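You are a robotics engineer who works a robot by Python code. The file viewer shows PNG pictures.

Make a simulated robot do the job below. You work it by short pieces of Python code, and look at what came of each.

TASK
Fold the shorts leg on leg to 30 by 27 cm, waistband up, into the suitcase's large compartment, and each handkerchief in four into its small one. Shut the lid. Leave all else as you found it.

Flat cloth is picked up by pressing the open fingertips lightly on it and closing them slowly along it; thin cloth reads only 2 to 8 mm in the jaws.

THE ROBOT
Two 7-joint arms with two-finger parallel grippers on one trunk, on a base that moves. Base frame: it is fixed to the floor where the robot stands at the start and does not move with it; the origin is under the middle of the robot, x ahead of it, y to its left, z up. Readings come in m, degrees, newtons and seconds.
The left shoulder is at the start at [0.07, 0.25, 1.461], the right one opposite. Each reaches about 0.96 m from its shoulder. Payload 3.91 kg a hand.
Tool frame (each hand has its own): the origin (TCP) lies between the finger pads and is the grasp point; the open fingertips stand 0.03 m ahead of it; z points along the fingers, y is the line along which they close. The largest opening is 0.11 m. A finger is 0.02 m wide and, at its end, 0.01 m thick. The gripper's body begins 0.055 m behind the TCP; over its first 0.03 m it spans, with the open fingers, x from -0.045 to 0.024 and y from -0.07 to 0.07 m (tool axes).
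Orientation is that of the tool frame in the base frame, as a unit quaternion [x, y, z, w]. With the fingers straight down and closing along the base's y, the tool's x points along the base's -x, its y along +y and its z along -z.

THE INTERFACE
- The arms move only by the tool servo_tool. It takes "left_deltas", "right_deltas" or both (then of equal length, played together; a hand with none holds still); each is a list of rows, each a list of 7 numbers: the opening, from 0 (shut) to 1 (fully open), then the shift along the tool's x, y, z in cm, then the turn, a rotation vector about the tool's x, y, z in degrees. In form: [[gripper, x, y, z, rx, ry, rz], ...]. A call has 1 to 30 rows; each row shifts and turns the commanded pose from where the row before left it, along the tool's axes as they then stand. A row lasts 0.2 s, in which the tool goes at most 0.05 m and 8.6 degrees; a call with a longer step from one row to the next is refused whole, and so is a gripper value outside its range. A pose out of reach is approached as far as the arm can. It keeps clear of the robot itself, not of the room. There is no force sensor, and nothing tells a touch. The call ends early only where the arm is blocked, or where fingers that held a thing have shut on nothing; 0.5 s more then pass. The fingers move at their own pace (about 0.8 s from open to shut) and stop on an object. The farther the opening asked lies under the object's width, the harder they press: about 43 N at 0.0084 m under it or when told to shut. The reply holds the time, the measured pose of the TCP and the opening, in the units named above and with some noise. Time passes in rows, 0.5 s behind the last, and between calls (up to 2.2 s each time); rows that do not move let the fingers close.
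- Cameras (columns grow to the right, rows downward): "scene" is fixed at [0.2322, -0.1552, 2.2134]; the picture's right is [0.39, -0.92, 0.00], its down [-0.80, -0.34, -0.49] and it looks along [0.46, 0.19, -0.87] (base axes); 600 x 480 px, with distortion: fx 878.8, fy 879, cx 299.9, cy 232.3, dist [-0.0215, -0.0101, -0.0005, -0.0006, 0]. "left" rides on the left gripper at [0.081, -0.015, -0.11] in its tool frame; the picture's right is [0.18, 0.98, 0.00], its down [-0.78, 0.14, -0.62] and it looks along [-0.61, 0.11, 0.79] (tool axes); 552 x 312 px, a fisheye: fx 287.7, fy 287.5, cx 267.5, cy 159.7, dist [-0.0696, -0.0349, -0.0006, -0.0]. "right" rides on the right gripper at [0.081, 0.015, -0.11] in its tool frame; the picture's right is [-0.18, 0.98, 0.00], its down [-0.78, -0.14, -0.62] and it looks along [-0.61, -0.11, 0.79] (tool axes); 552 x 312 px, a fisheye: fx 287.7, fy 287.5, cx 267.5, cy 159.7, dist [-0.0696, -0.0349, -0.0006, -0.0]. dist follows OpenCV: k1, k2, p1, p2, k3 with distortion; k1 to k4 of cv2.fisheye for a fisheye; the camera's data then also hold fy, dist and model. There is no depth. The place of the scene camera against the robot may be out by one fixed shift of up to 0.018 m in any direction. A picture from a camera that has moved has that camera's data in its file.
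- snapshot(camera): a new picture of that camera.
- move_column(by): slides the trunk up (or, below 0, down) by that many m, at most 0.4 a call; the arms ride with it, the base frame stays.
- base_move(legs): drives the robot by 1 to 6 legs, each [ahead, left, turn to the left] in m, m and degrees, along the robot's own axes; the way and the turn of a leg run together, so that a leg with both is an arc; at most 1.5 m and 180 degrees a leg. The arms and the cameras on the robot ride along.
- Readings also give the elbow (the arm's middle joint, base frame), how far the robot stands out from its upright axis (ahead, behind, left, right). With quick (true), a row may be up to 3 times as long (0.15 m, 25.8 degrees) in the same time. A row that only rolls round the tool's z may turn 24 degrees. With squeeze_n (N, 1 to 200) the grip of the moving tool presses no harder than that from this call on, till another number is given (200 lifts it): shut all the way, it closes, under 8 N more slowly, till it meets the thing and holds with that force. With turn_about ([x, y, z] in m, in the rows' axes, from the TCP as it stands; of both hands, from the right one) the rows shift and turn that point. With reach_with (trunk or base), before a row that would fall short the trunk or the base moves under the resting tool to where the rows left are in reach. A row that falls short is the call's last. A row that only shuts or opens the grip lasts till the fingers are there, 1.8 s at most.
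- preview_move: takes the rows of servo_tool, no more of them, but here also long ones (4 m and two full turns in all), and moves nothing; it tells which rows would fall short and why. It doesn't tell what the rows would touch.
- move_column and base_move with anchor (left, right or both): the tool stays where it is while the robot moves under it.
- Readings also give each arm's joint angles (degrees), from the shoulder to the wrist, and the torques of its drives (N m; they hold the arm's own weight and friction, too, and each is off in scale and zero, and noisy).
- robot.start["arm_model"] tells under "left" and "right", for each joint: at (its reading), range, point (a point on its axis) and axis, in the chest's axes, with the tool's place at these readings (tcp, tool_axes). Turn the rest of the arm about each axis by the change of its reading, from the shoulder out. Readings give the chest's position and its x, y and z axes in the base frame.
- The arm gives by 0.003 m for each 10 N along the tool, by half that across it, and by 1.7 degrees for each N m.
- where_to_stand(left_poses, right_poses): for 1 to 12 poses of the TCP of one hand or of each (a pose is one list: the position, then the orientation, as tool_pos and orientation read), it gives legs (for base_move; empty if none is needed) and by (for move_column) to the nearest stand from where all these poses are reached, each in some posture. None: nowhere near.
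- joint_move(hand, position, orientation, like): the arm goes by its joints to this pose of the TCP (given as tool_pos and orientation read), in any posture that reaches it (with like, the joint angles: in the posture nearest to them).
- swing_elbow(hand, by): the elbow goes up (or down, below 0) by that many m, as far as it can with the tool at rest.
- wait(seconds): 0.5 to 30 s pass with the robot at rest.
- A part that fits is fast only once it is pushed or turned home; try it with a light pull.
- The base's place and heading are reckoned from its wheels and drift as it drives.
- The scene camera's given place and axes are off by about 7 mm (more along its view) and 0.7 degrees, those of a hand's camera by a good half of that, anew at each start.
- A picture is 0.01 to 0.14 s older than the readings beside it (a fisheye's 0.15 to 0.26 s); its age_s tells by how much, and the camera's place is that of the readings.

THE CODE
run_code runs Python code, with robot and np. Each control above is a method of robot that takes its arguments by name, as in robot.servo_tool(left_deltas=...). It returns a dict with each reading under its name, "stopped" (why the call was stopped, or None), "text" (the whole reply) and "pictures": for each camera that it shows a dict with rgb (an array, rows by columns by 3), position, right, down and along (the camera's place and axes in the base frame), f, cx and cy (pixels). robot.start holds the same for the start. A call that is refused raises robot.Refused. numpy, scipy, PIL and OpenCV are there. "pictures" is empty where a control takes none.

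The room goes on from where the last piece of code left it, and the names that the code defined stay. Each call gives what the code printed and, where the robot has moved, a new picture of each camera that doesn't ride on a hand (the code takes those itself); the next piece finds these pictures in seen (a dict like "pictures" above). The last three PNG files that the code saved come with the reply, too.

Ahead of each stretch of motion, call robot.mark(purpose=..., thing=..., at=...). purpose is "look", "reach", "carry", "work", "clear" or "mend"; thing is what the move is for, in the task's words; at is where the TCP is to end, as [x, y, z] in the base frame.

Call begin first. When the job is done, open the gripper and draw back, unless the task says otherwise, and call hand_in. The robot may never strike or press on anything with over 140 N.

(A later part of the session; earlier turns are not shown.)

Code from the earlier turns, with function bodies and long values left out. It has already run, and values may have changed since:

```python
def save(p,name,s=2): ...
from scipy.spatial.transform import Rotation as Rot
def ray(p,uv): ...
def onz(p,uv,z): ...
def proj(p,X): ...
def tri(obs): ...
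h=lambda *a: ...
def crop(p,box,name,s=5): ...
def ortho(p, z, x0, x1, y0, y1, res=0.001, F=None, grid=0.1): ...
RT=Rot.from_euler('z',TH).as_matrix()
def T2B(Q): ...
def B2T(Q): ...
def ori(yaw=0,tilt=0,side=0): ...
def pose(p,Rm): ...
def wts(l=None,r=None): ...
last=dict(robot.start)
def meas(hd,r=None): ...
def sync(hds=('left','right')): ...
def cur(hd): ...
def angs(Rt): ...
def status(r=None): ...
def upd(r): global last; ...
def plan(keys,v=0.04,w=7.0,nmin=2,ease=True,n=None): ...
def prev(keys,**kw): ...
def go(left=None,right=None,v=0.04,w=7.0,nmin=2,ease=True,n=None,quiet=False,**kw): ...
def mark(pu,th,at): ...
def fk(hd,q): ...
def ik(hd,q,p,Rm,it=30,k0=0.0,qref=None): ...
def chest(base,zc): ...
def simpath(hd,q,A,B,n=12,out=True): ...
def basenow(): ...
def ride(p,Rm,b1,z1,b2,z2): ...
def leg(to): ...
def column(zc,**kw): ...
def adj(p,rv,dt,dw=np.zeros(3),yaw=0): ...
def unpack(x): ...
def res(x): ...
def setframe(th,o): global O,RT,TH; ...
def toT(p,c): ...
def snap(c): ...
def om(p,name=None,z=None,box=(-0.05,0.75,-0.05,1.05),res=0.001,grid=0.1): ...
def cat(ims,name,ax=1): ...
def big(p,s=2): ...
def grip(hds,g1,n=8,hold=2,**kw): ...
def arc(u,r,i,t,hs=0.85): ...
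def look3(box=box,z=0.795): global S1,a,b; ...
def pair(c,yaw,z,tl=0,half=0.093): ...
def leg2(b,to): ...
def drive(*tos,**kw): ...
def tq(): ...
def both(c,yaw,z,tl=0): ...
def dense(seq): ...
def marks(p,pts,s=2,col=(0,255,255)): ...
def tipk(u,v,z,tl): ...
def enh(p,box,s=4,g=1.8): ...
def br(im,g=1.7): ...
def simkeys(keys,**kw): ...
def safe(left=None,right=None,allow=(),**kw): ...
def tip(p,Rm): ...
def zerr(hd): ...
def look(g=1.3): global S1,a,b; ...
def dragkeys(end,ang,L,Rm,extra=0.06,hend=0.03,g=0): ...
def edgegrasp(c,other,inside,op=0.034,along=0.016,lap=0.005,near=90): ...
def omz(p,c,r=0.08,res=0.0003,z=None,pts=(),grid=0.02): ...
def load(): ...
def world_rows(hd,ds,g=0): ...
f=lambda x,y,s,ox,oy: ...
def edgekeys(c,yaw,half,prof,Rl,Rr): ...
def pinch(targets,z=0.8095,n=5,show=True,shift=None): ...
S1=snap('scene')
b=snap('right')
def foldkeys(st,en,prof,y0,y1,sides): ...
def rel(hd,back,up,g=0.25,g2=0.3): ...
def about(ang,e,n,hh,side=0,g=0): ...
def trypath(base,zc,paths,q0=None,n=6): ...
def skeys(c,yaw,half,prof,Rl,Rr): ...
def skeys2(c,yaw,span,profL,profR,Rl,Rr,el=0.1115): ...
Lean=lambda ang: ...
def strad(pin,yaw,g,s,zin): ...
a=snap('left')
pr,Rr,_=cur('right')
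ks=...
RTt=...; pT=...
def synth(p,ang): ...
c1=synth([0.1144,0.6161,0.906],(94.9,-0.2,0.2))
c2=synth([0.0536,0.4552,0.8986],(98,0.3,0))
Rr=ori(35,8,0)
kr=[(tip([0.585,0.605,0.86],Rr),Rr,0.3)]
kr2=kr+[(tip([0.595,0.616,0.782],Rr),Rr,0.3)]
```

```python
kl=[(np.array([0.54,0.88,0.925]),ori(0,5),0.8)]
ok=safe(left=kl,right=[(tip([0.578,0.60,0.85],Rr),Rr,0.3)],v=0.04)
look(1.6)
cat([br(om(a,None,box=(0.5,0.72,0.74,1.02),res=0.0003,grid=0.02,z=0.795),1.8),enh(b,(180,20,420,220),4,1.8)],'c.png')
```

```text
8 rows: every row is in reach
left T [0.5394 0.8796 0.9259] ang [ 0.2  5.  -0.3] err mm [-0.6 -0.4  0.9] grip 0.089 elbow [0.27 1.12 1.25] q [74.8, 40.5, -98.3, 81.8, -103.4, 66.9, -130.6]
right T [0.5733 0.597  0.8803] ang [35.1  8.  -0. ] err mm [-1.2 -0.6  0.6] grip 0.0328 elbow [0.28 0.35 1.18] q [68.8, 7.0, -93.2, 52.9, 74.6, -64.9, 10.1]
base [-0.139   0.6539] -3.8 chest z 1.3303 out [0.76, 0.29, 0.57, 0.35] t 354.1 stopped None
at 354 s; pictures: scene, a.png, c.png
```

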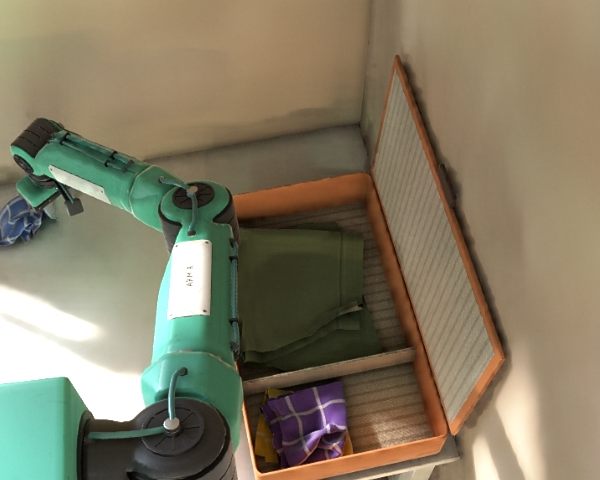

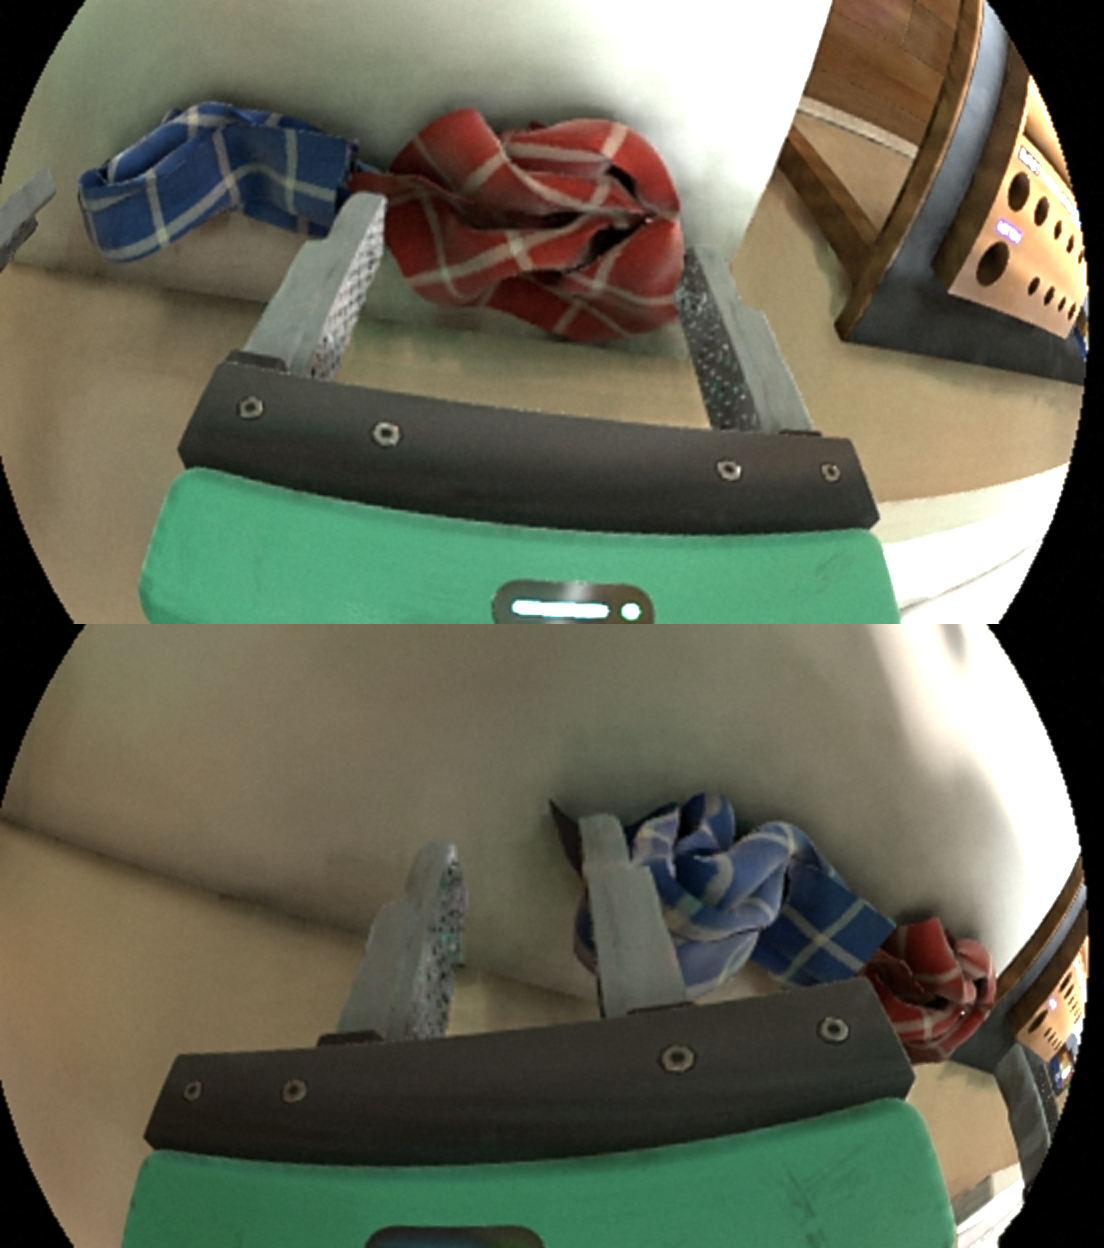

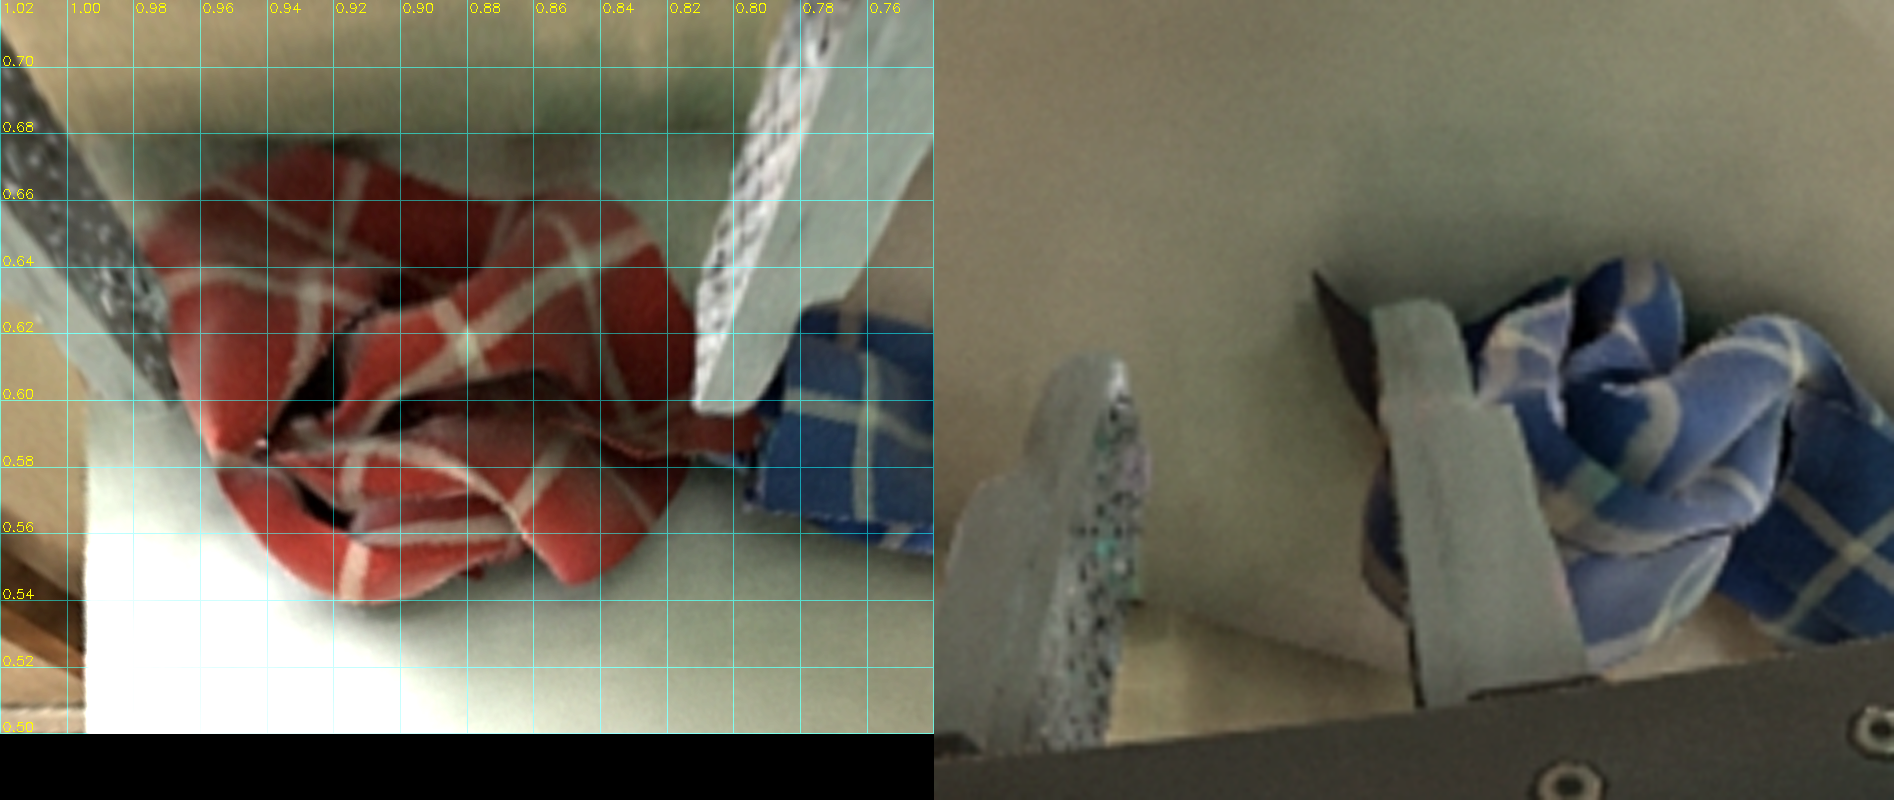

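```python
Rr=ori(40,8,0); pR=np.array([0.603,0.619])
ok=safe(right=[(tip([pR[0]-0.004,pR[1]-0.004,0.815],Rr),Rr,0.24),(tip([pR[0],pR[1],0.785],Rr),Rr,0.24)],v=0.02)
pre=snap('right'); print(load())
cat([enh(pre,(180,20,400,200),4,2.0)],'c.png')
```

```text
6 rows: every row is in reach
left T [0.5393 0.8798 0.9253] ang [ 0.2  5.  -0.2] err mm [-0.7 -0.2  0.3] grip 0.089 elbow [0.27 1.12 1.25] q [74.8, 40.5, -98.4, 81.9, -103.5, 66.9, -130.6]
right T [0.5997 0.6178 0.8152] ang [39.8  8.3  0.1] err mm [-0.1  1.5  0.5] grip 0.0272 elbow [0.27 0.45 1.15] q [63.3, -6.8, -90.0, 24.4, 77.0, -58.9, -10.4]
base [-0.1389  0.6539] -3.8 chest z 1.3303 out [0.79, 0.29, 0.57, 0.31] t 356.3 stopped None
{'left': [-0.7, -0.2, 0.3], 'right': [-0.1, 1.5, 0.5]}
at 356 s; pictures: scene, c.png
```

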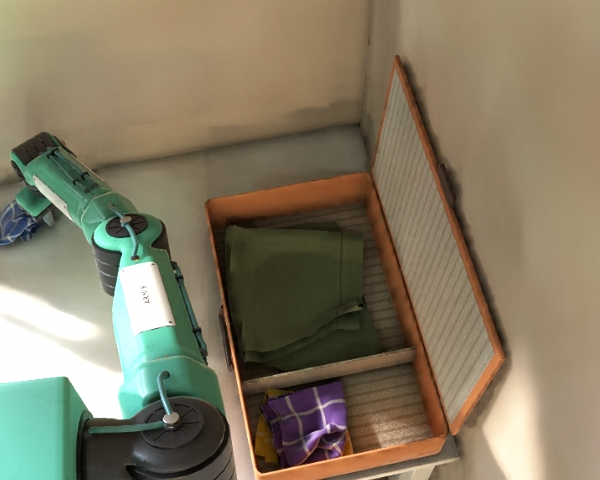

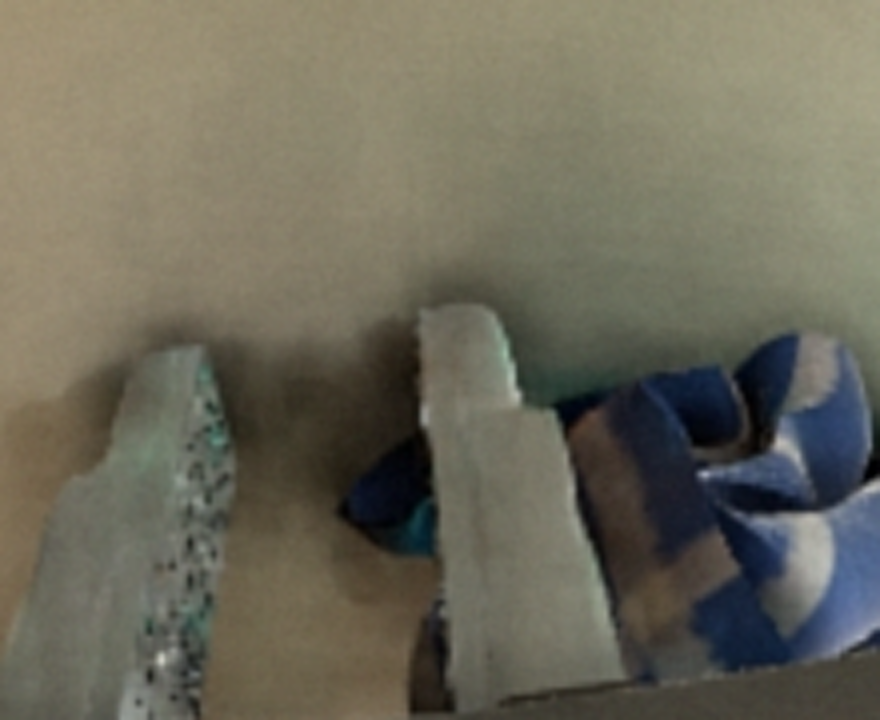

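```python
a=snap('left'); S1=snap('scene')
for z in (0.783,0.79,0.80): print(z,onz(pre,f(340,512,4,180,20),z),onz(pre,f(425,440,4,180,20),z),onz(pre,f(430,553,4,180,20),z))
cat([enh(a,(0,30,200,170),5,2.0),enh(S1,(0,170,80,260),8,1.6)],'c.png')
```

```text
0.783 [[0.6256 0.6332 0.783 ]] [[0.6067 0.6368 0.783 ]] [[0.6267 0.6505 0.783 ]]
0.79 [[0.6198 0.6298 0.79  ]] [[0.6019 0.6332 0.79  ]] [[0.6207 0.6461 0.79  ]]
0.8 [[0.6114 0.6249 0.8   ]] [[0.595 0.628 0.8  ]] [[0.6123 0.6399 0.8   ]]
at 356 s; pictures: c.png
```

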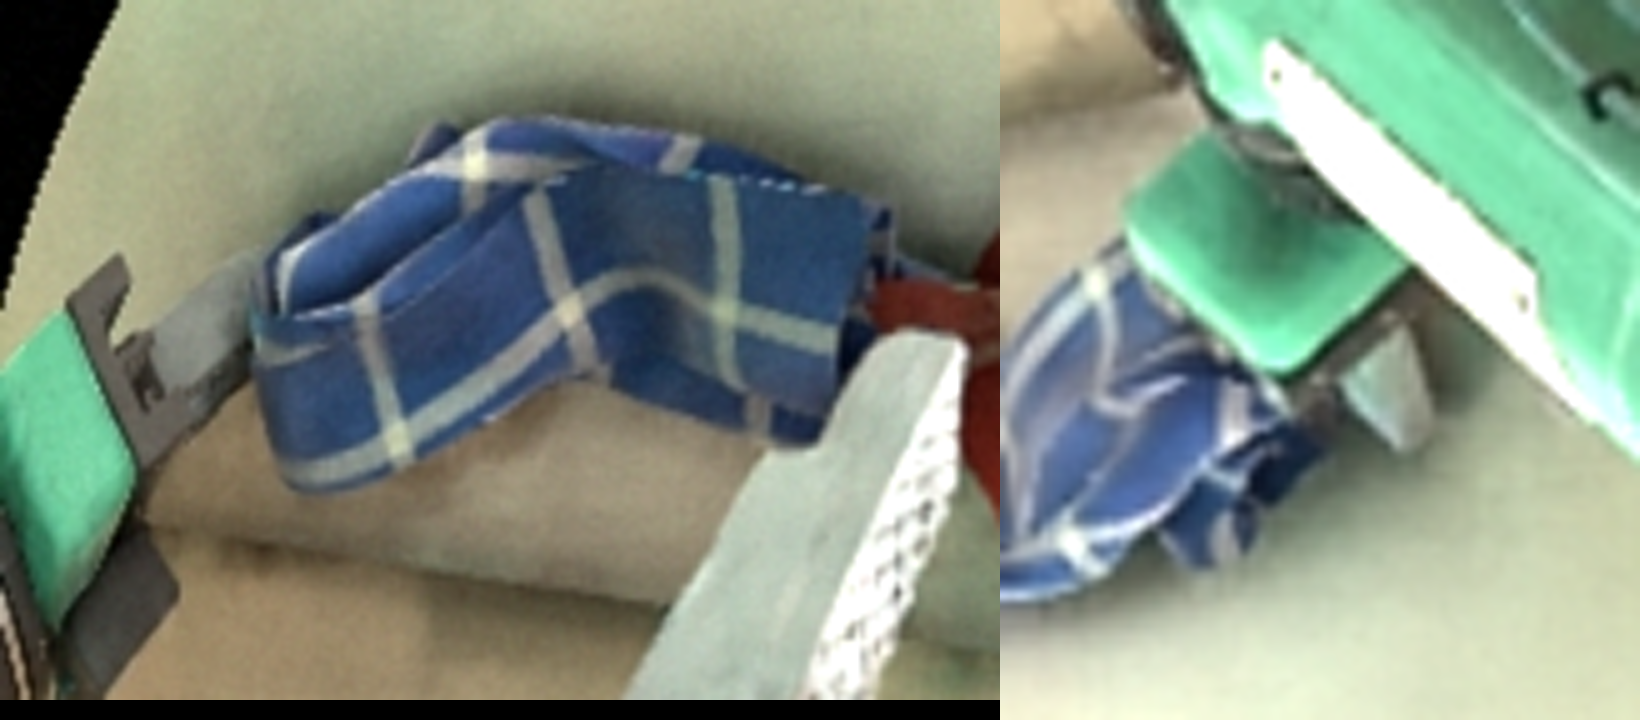

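```python
mark('mend','blue handkerchief',[0.60,0.60,0.84])
Rr=ori(60,22,8)
ok=safe(right=[(tip([0.60,0.606,0.792],ori(42,10,3)),ori(42,10,3),0.24),(tip([0.592,0.592,0.812],Rr),Rr,0.3)],v=0.02)
b=snap('right'); S1=snap('scene')
cat([enh(b,(180,20,400,200),4,2.0),enh(S1,(0,170,80,260),8,1.6)],'c.png')
```

```text
6 rows: every row is in reach
left T [0.5393 0.8797 0.9253] ang [ 0.2  5.  -0.2] err mm [-0.7 -0.3  0.3] grip 0.089 elbow [0.27 1.12 1.25] q [74.8, 40.5, -98.4, 81.8, -103.5, 66.9, -130.6]
right T [0.589  0.5806 0.8402] ang [60.  22.2  7.8] err mm [-0.7  0.3  0.7] grip 0.0323 elbow [0.26 0.34 1.14] q [61.7, 8.2, -83.0, 41.8, 89.0, -56.2, -36.2]
base [-0.1389  0.6539] -3.8 chest z 1.331 out [0.79, 0.29, 0.57, 0.36] t 358.6 stopped None
at 359 s; pictures: scene, c.png
```

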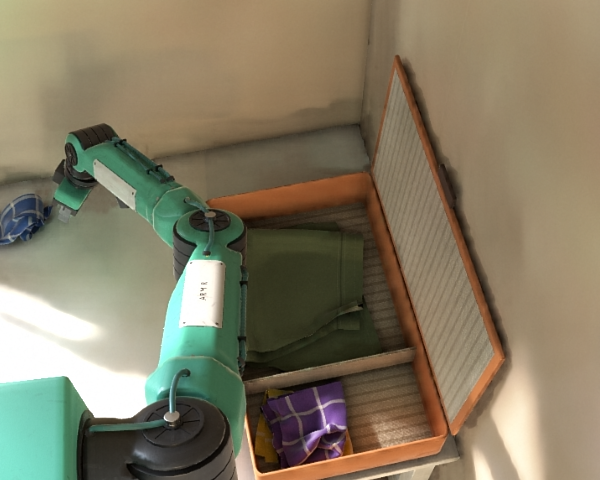

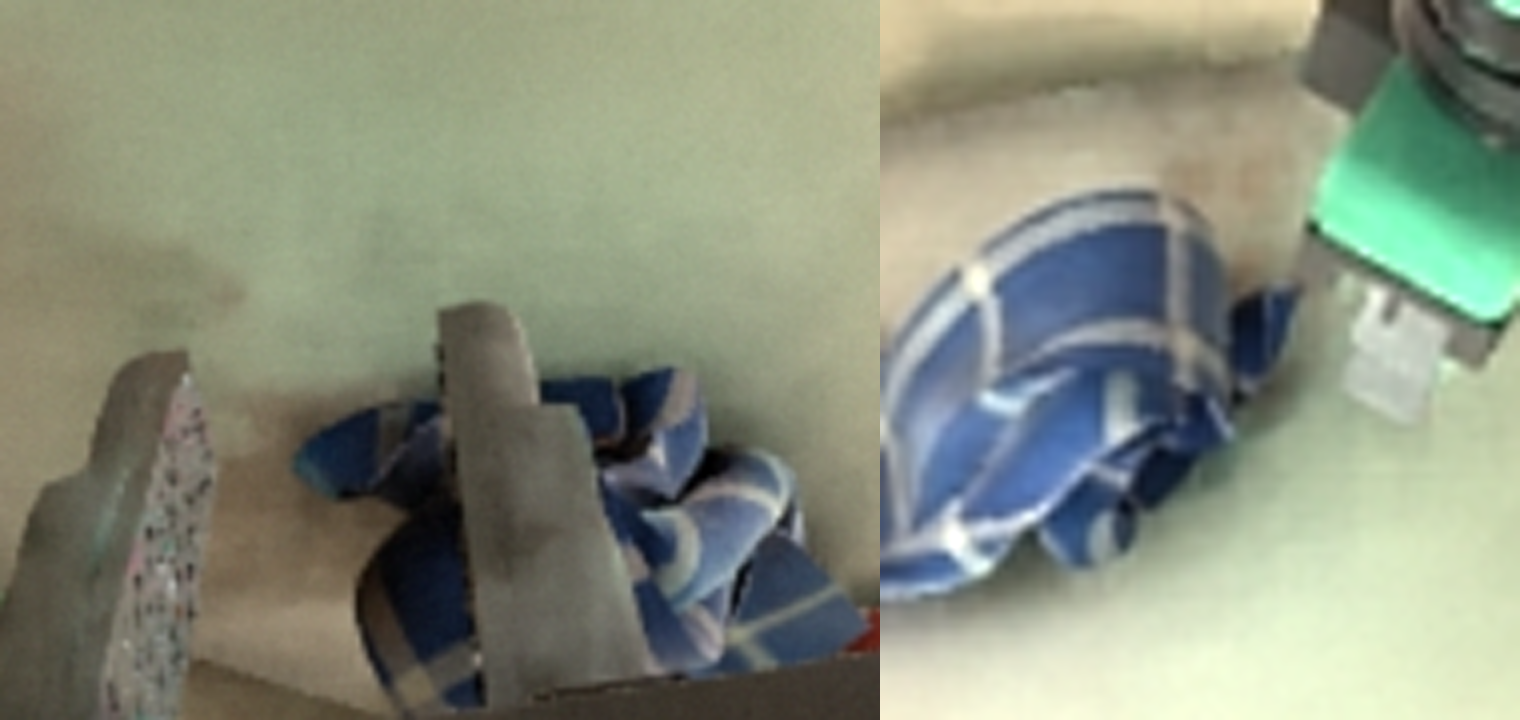

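```python
print(tri([(b,f(293,465,4,180,20)),(S1,f(1302-880,285,8,0,170))]))
print(tri([(b,f(400,403,4,180,20)),(S1,f(1245-880,385,8,0,170))]))
print(tri([(b,f(335,497,4,180,20)),(S1,f(1250-880,297,8,0,170))]))
cat([br(omz(b,[0.62,0.635],r=0.05,res=0.00015,z=0.79,grid=0.01),2),br(omz(S1,[0.62,0.635],r=0.05,res=0.00015,z=0.79,grid=0.01),1.6)],'c.png')
```

```text
(array([0.6181, 0.616 , 0.7979]), [array([ 0.3, -0.4]), array([-0. , -0.2])])
(array([0.6041, 0.6345, 0.7829]), [array([ 0.8, -1.5]), array([-0.2, -0.7])])
(array([0.6182, 0.6282, 0.7985]), [array([ 1.2, -1.6]), array([-0.1, -0.8])])
at 359 s; pictures: c.png
```

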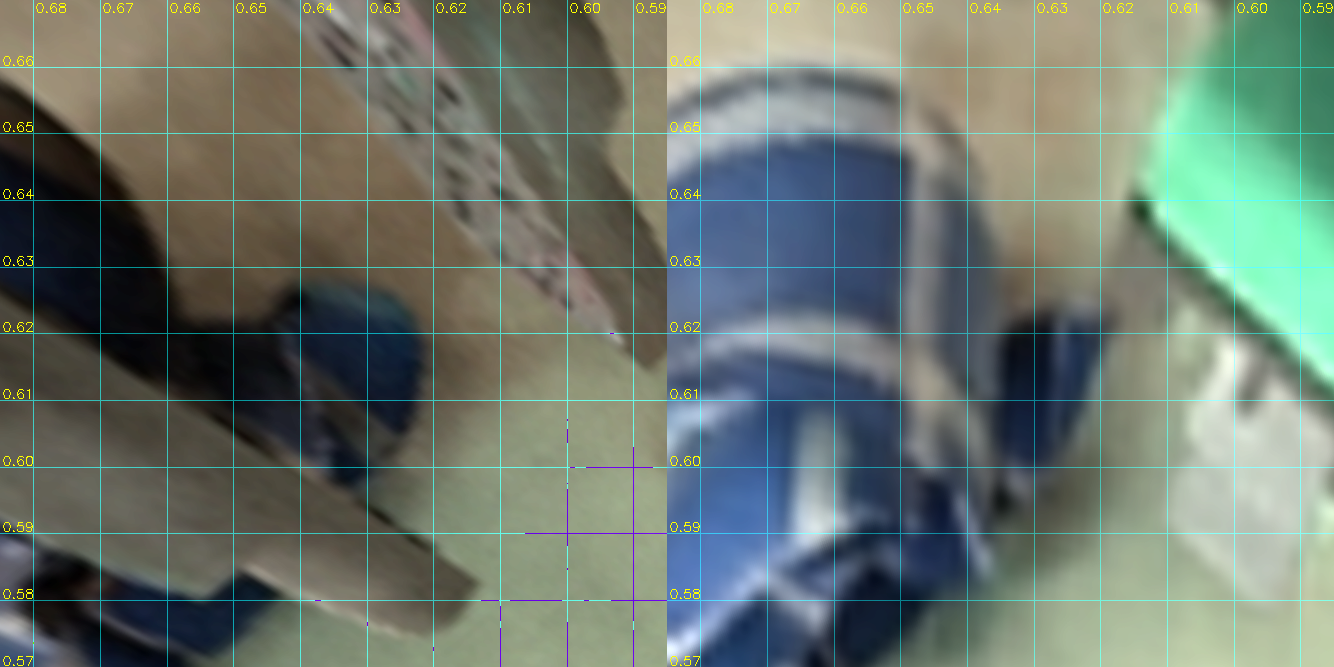

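```python
Rr=ori(82,28,-4); pR=np.array([0.611,0.631])
mark('reach','blue handkerchief',[pR[0],pR[1],0.815])
ok=safe(right=[(tip([0.606,0.606,0.80],Rr),Rr,0.36),(tip([pR[0],pR[1],0.7885],Rr),Rr,0.36)],v=0.015)
pre=snap('right'); print(load())
cat([enh(pre,(180,20,400,200),4,2.0)],'c.png')
```

```text
8 rows: every row is in reach
left T [0.539  0.8795 0.9257] ang [ 0.1  5.  -0.2] err mm [-1.  -0.5  0.7] grip 0.089 elbow [0.27 1.12 1.25] q [74.8, 40.4, -98.4, 81.8, -103.5, 66.9, -130.6]
right T [0.6075 0.6178 0.8152] ang [81.9 28.1 -3.9] err mm [0.3 0.5 0.3] grip 0.0385 elbow [0.26 0.41 1.13] q [59.4, -1.5, -76.8, 25.0, 91.6, -52.3, -72.8]
base [-0.139   0.6539] -3.8 chest z 1.331 out [0.8, 0.29, 0.57, 0.31] t 360.8 stopped None
{'left': [-1.0, -0.5, 0.7], 'right': [0.3, 0.5, 0.3]}
at 361 s; pictures: scene, c.png
```

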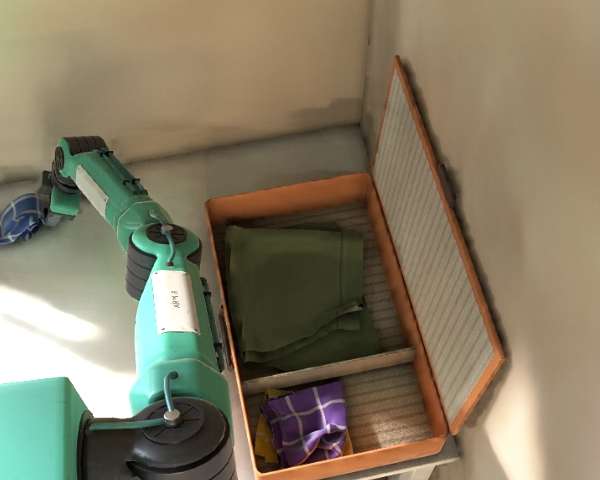

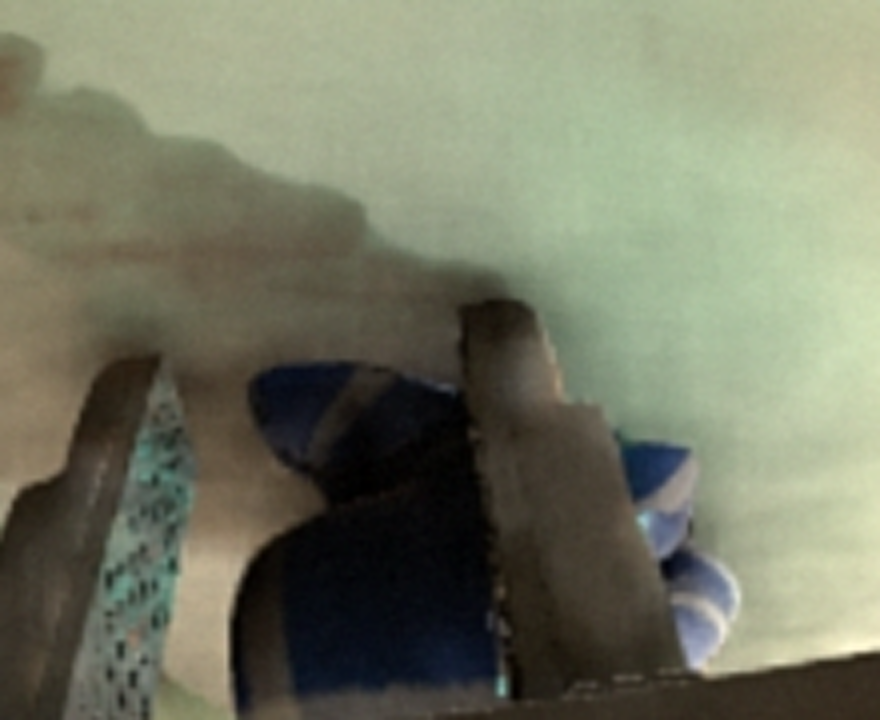

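```python
go(right=[(cur('right')[0]+[0.003,0.003,0],None,0.0)],n=4,ease=False,quiet=True); print(last['right_grip_width'])
post=snap('right')
if last['right_grip_width']>0.0006:
    mark('work','blue handkerchief',[0.47,0.54,0.95])
    ok=safe(right=[(tip([0.595,0.60,0.81],Rr),Rr,0),(tip([0.54,0.56,0.86],ori(85,20)),ori(85,20),0),(tip([0.47,0.53,0.92],ori(90,10)),ori(90,10),0)],v=0.03)
look(1.6)
cat([enh(post,(180,20,400,200),4,2.0),enh(S1,(0,150,160,330),4,1.4)],'c.png')
```

```text
0.002
9 rows: every row is in reach
left T [0.5395 0.8796 0.9253] ang [ 0.1  5.  -0.2] err mm [-0.5 -0.4  0.3] grip 0.089 elbow [0.27 1.12 1.24] q [74.8, 40.5, -98.3, 81.8, -103.4, 66.9, -130.7]
right T [0.4689 0.5257 0.9495] ang [90.  10.3 -0. ] err mm [-1.1  0.9 -0. ] grip 0.002 elbow [0.24 0.2  1.21] q [71.0, 28.8, -90.6, 86.5, 79.8, -70.8, -36.2]
base [-0.1389  0.6539] -3.8 chest z 1.3301 out [0.7, 0.29, 0.57, 0.5] t 365.2 stopped None
at 365 s; pictures: scene, a.png, c.png
```

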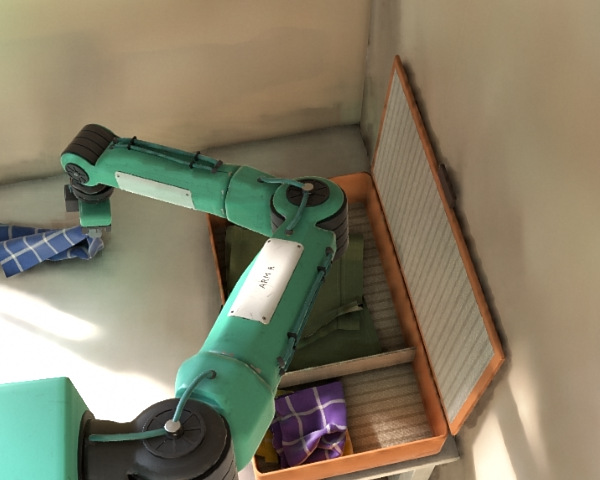

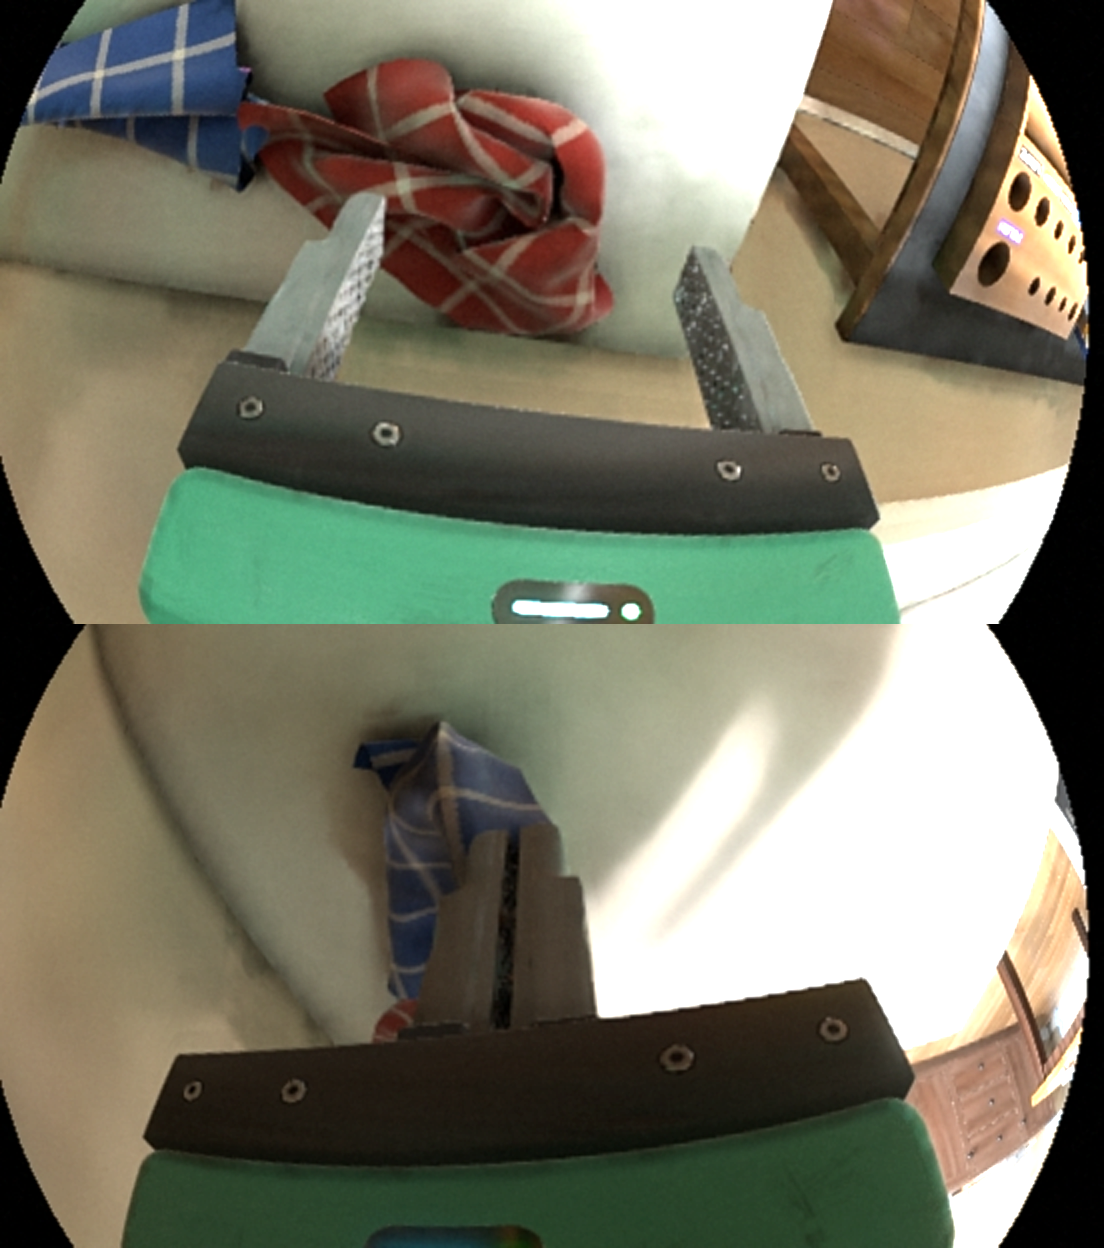

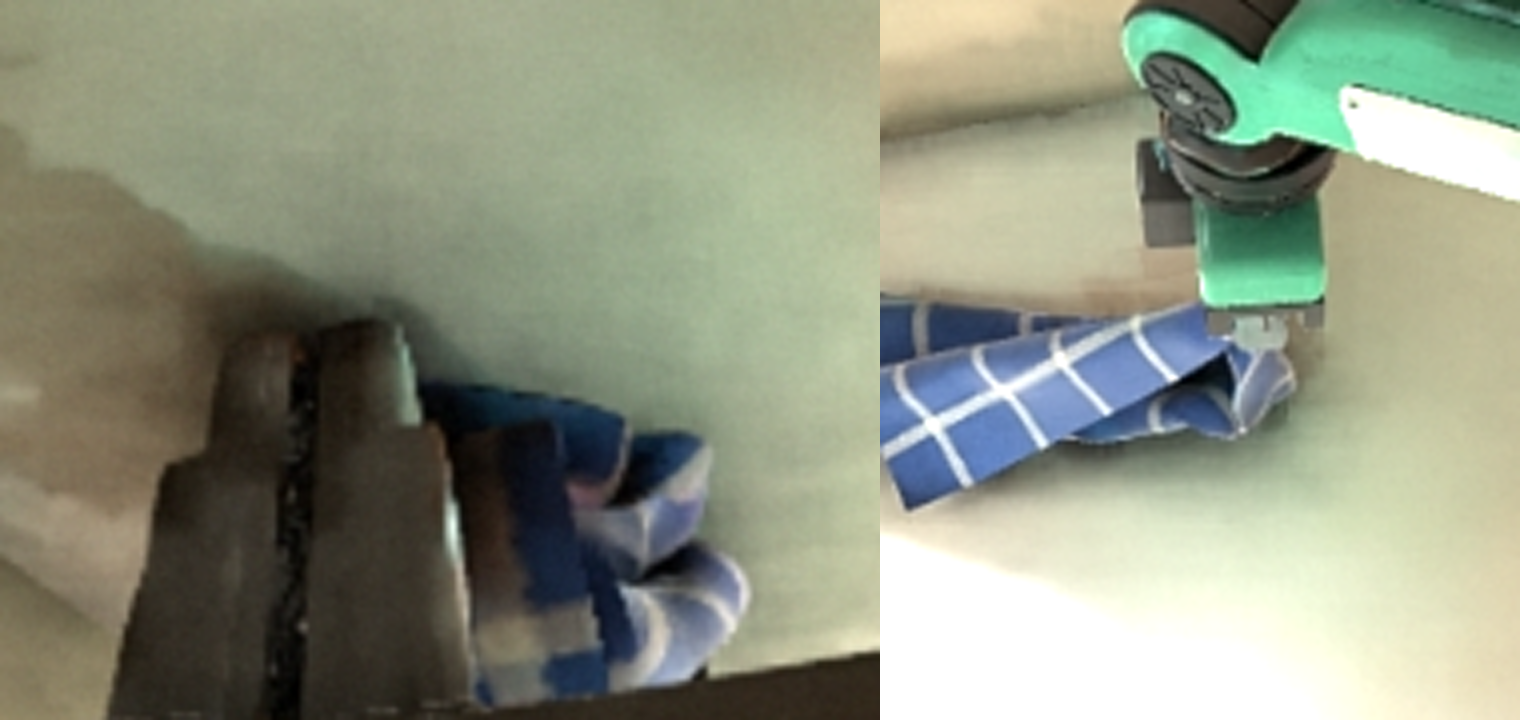

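```python
cat([enh(a,(95,15,185,105),10,2.2),br(om(a,None,box=(0.47,0.70,0.68,0.95),res=0.0003,grid=0.02,z=0.795),1.8)],'c.png')
```

```text
at 365 s; pictures: c.png
```

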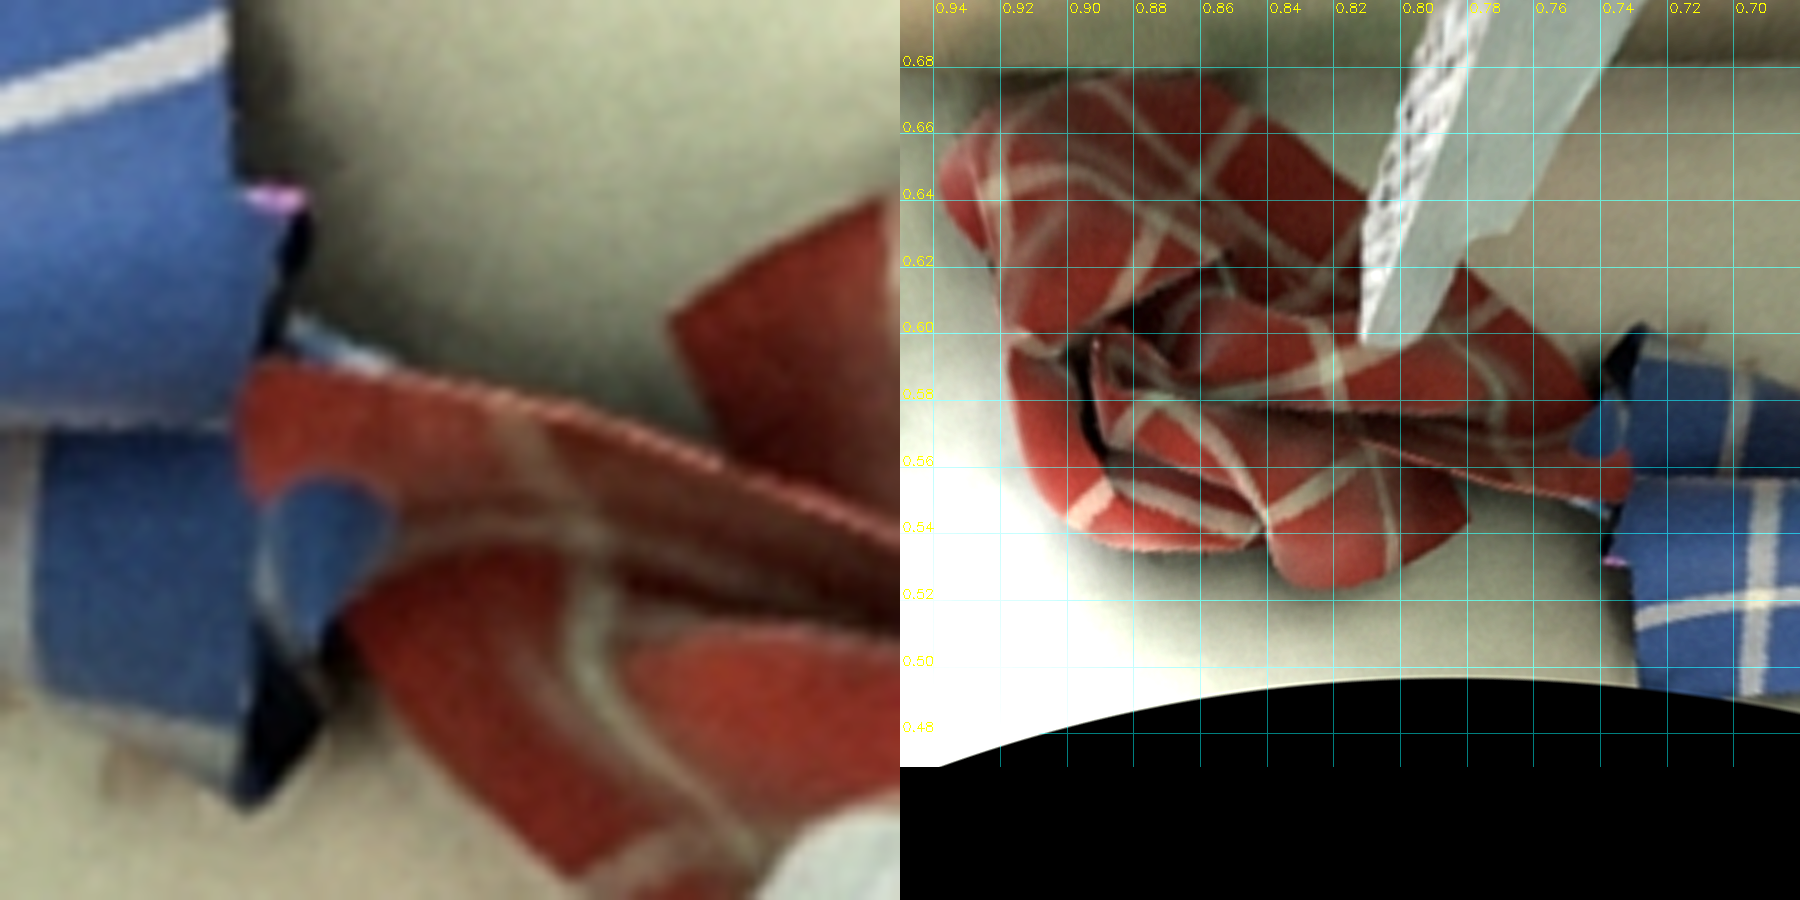

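```python
for z in (0.783,): print(onz(b,h(355,766-624),z),onz(b,h(362,745-624),z),onz(b,h(441,722-624),z))
mark('work','blue handkerchief',[0.25,0.52,0.87])
kr=[(tip([0.41,0.51,0.93],ori(85,6)),ori(85,6),0),(tip([0.33,0.51,0.89],ori(70,0)),ori(70,0),0),(tip([0.25,0.525,0.84],ori(50,0)),ori(50,0),0)]
kl=[(np.array([0.52,0.84,0.94]),ori(0,3),0.7),(np.array([0.48,0.76,0.95]),ori(0),0.7),(np.array([0.43,0.68,0.95]),ori(0),0.7)]
ok=safe(left=kl,right=kr,v=0.035)
look(1.4)
cat([br(om(a,None,box=(0.25,0.70,0.42,0.92),res=0.0005,grid=0.05,z=0.787),1.5),br(om(S1,None,box=(0.25,0.70,0.42,0.76),res=0.0005,grid=0.05,z=0.787),1.2)],'c.png')
```

```text
[[0.5667 0.5587 0.783 ]] [[0.5585 0.5473 0.783 ]] [[0.5145 0.5451 0.783 ]]
9 rows: every row is in reach
left T [0.4295 0.6792 0.9505] ang [-0.2  0.1 -0.1] err mm [-0.5 -0.8  0.5] grip 0.077 elbow [0.32 1.02 1.23] q [75.2, 24.4, -98.4, 93.4, -105.0, 76.4, -104.4]
right T [0.2488 0.5255 0.8704] ang [49.8  0.2  0.2] err mm [-1.2  0.5  0.4] grip 0.002 elbow [0.18 0.17 1.15] q [57.9, 35.0, -99.1, 115.8, 53.4, -78.1, 33.0]
base [-0.1389  0.6539] -3.8 chest z 1.3312 out [0.61, 0.29, 0.47, 0.54] t 367.6 stopped None
at 368 s; pictures: scene, a.png, c.png
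```

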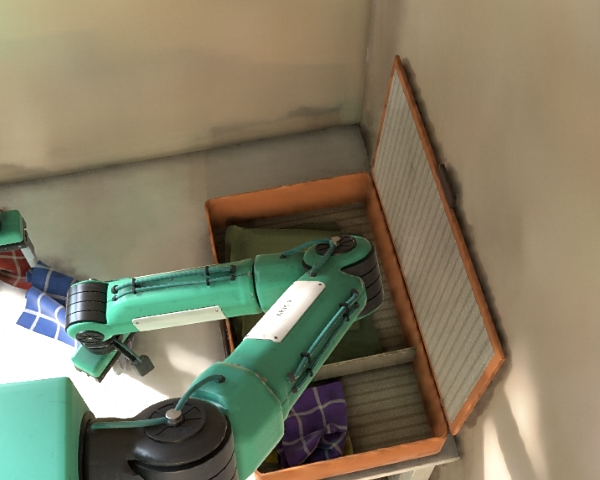

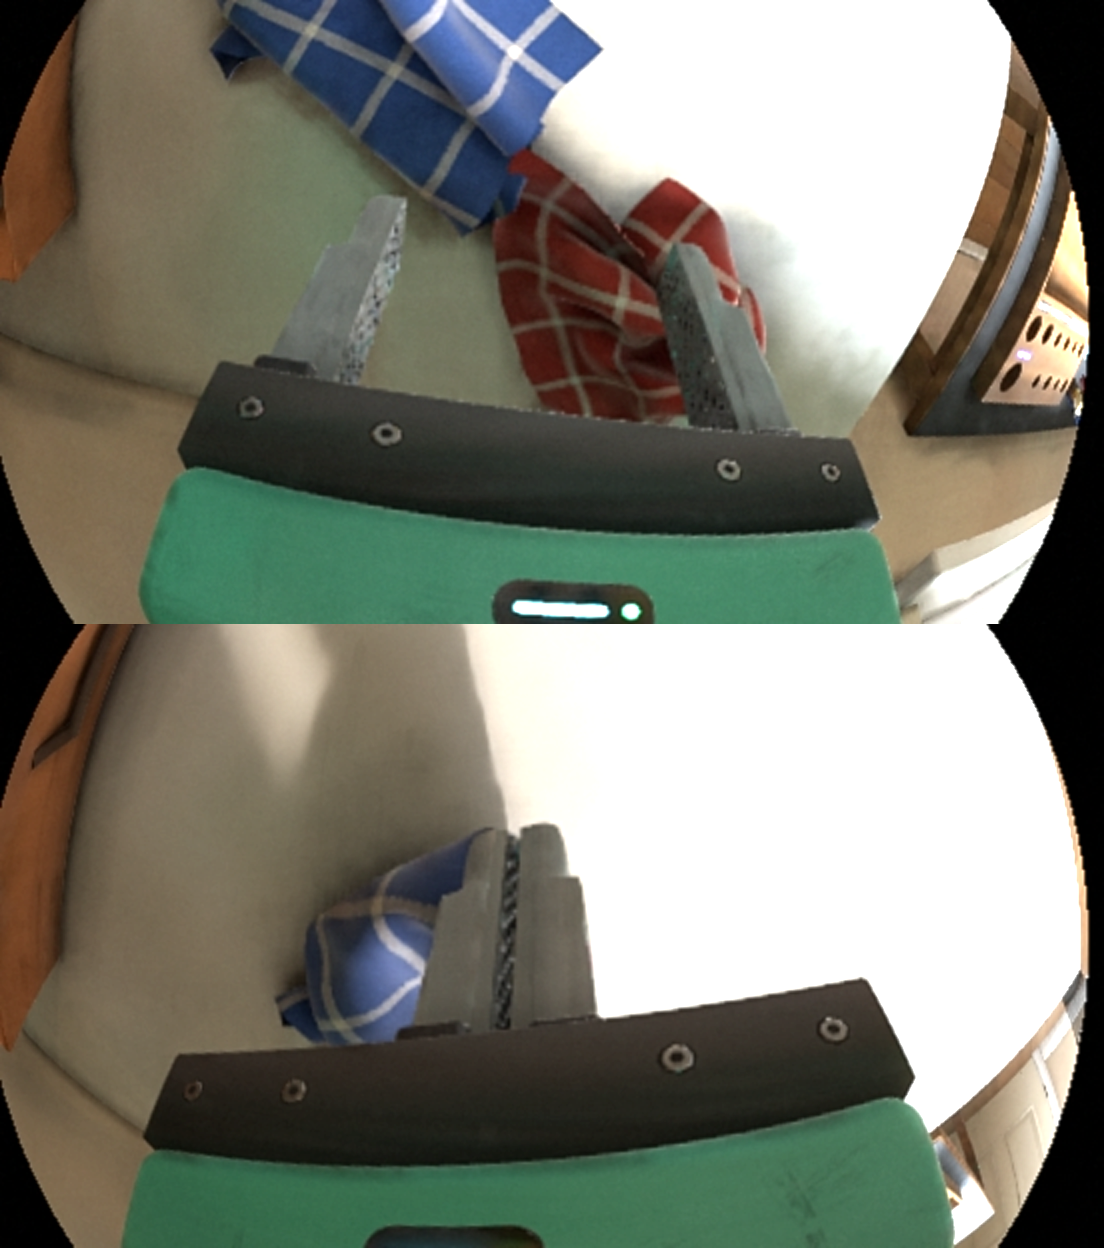

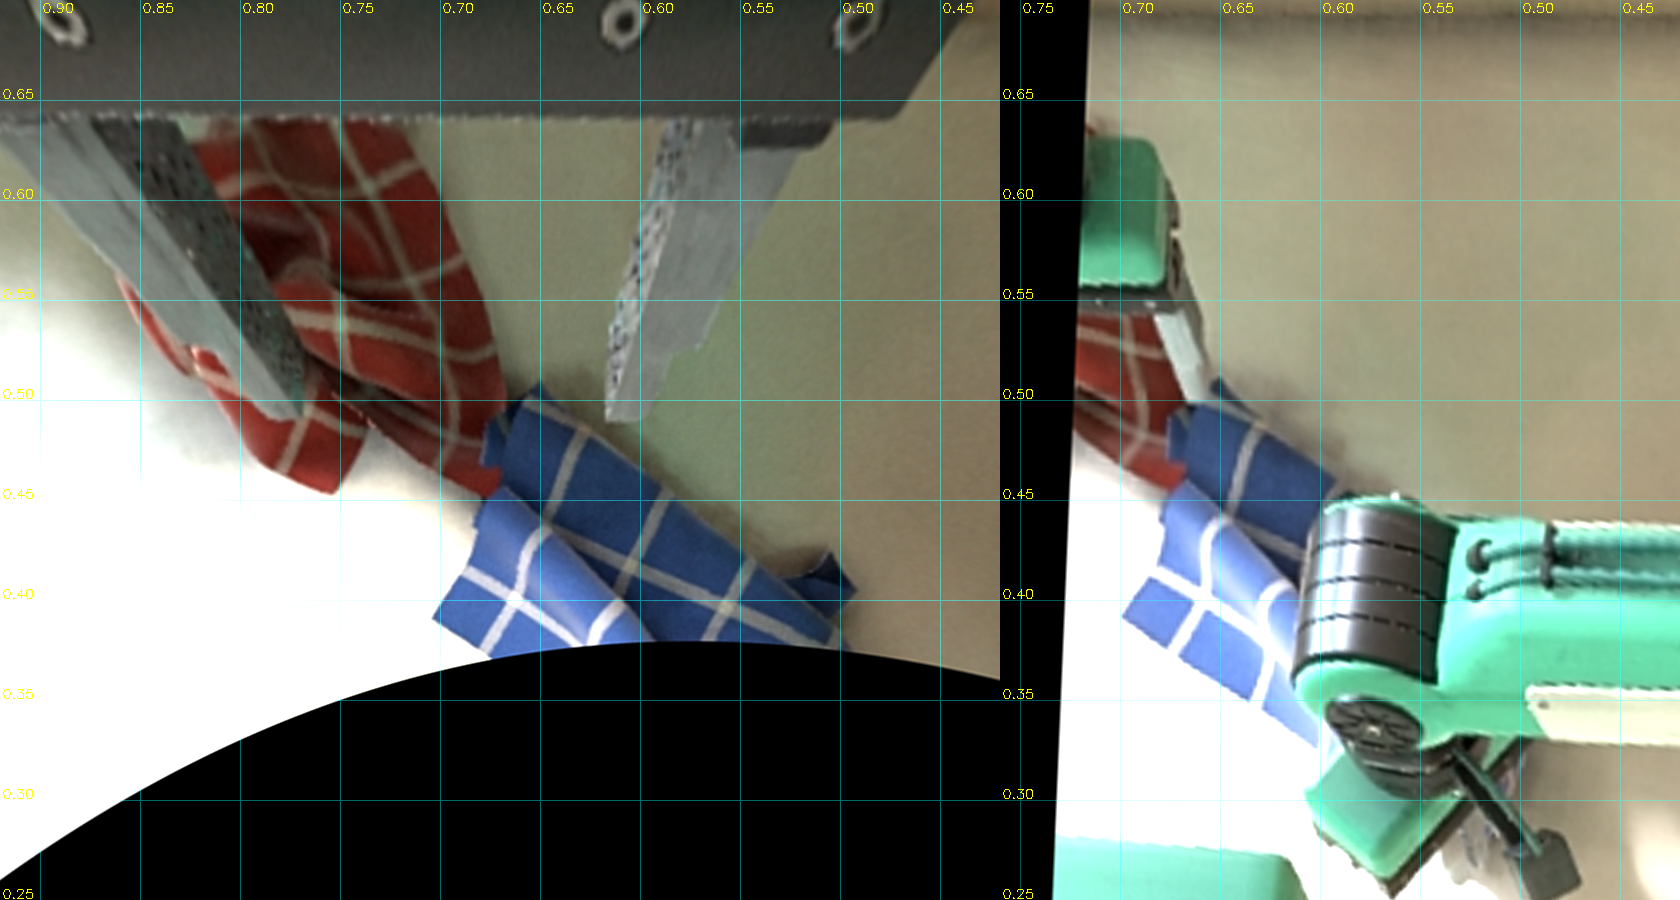

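```python
cat([enh(a,(90,0,170,60),8,2.0),enh(b,(125,150,195,215),8,2.0),enh(a,(215,50,290,125),8,2.0)],'c.png')
print(tri([(a,h(212,50)),(b,h(277,998-624))]),tri([(a,h(228,78)),(b,h(283,1024-624))]))
```

```text
(array([0.4058, 0.4952, 0.7928]), [array([-1.5,  1.2]), array([ 1.9, -0.6])]) (array([0.4243, 0.5057, 0.7905]), [array([-1.7,  1.4]), array([ 2.1, -0.7])])
at 368 s; pictures: c.png
```

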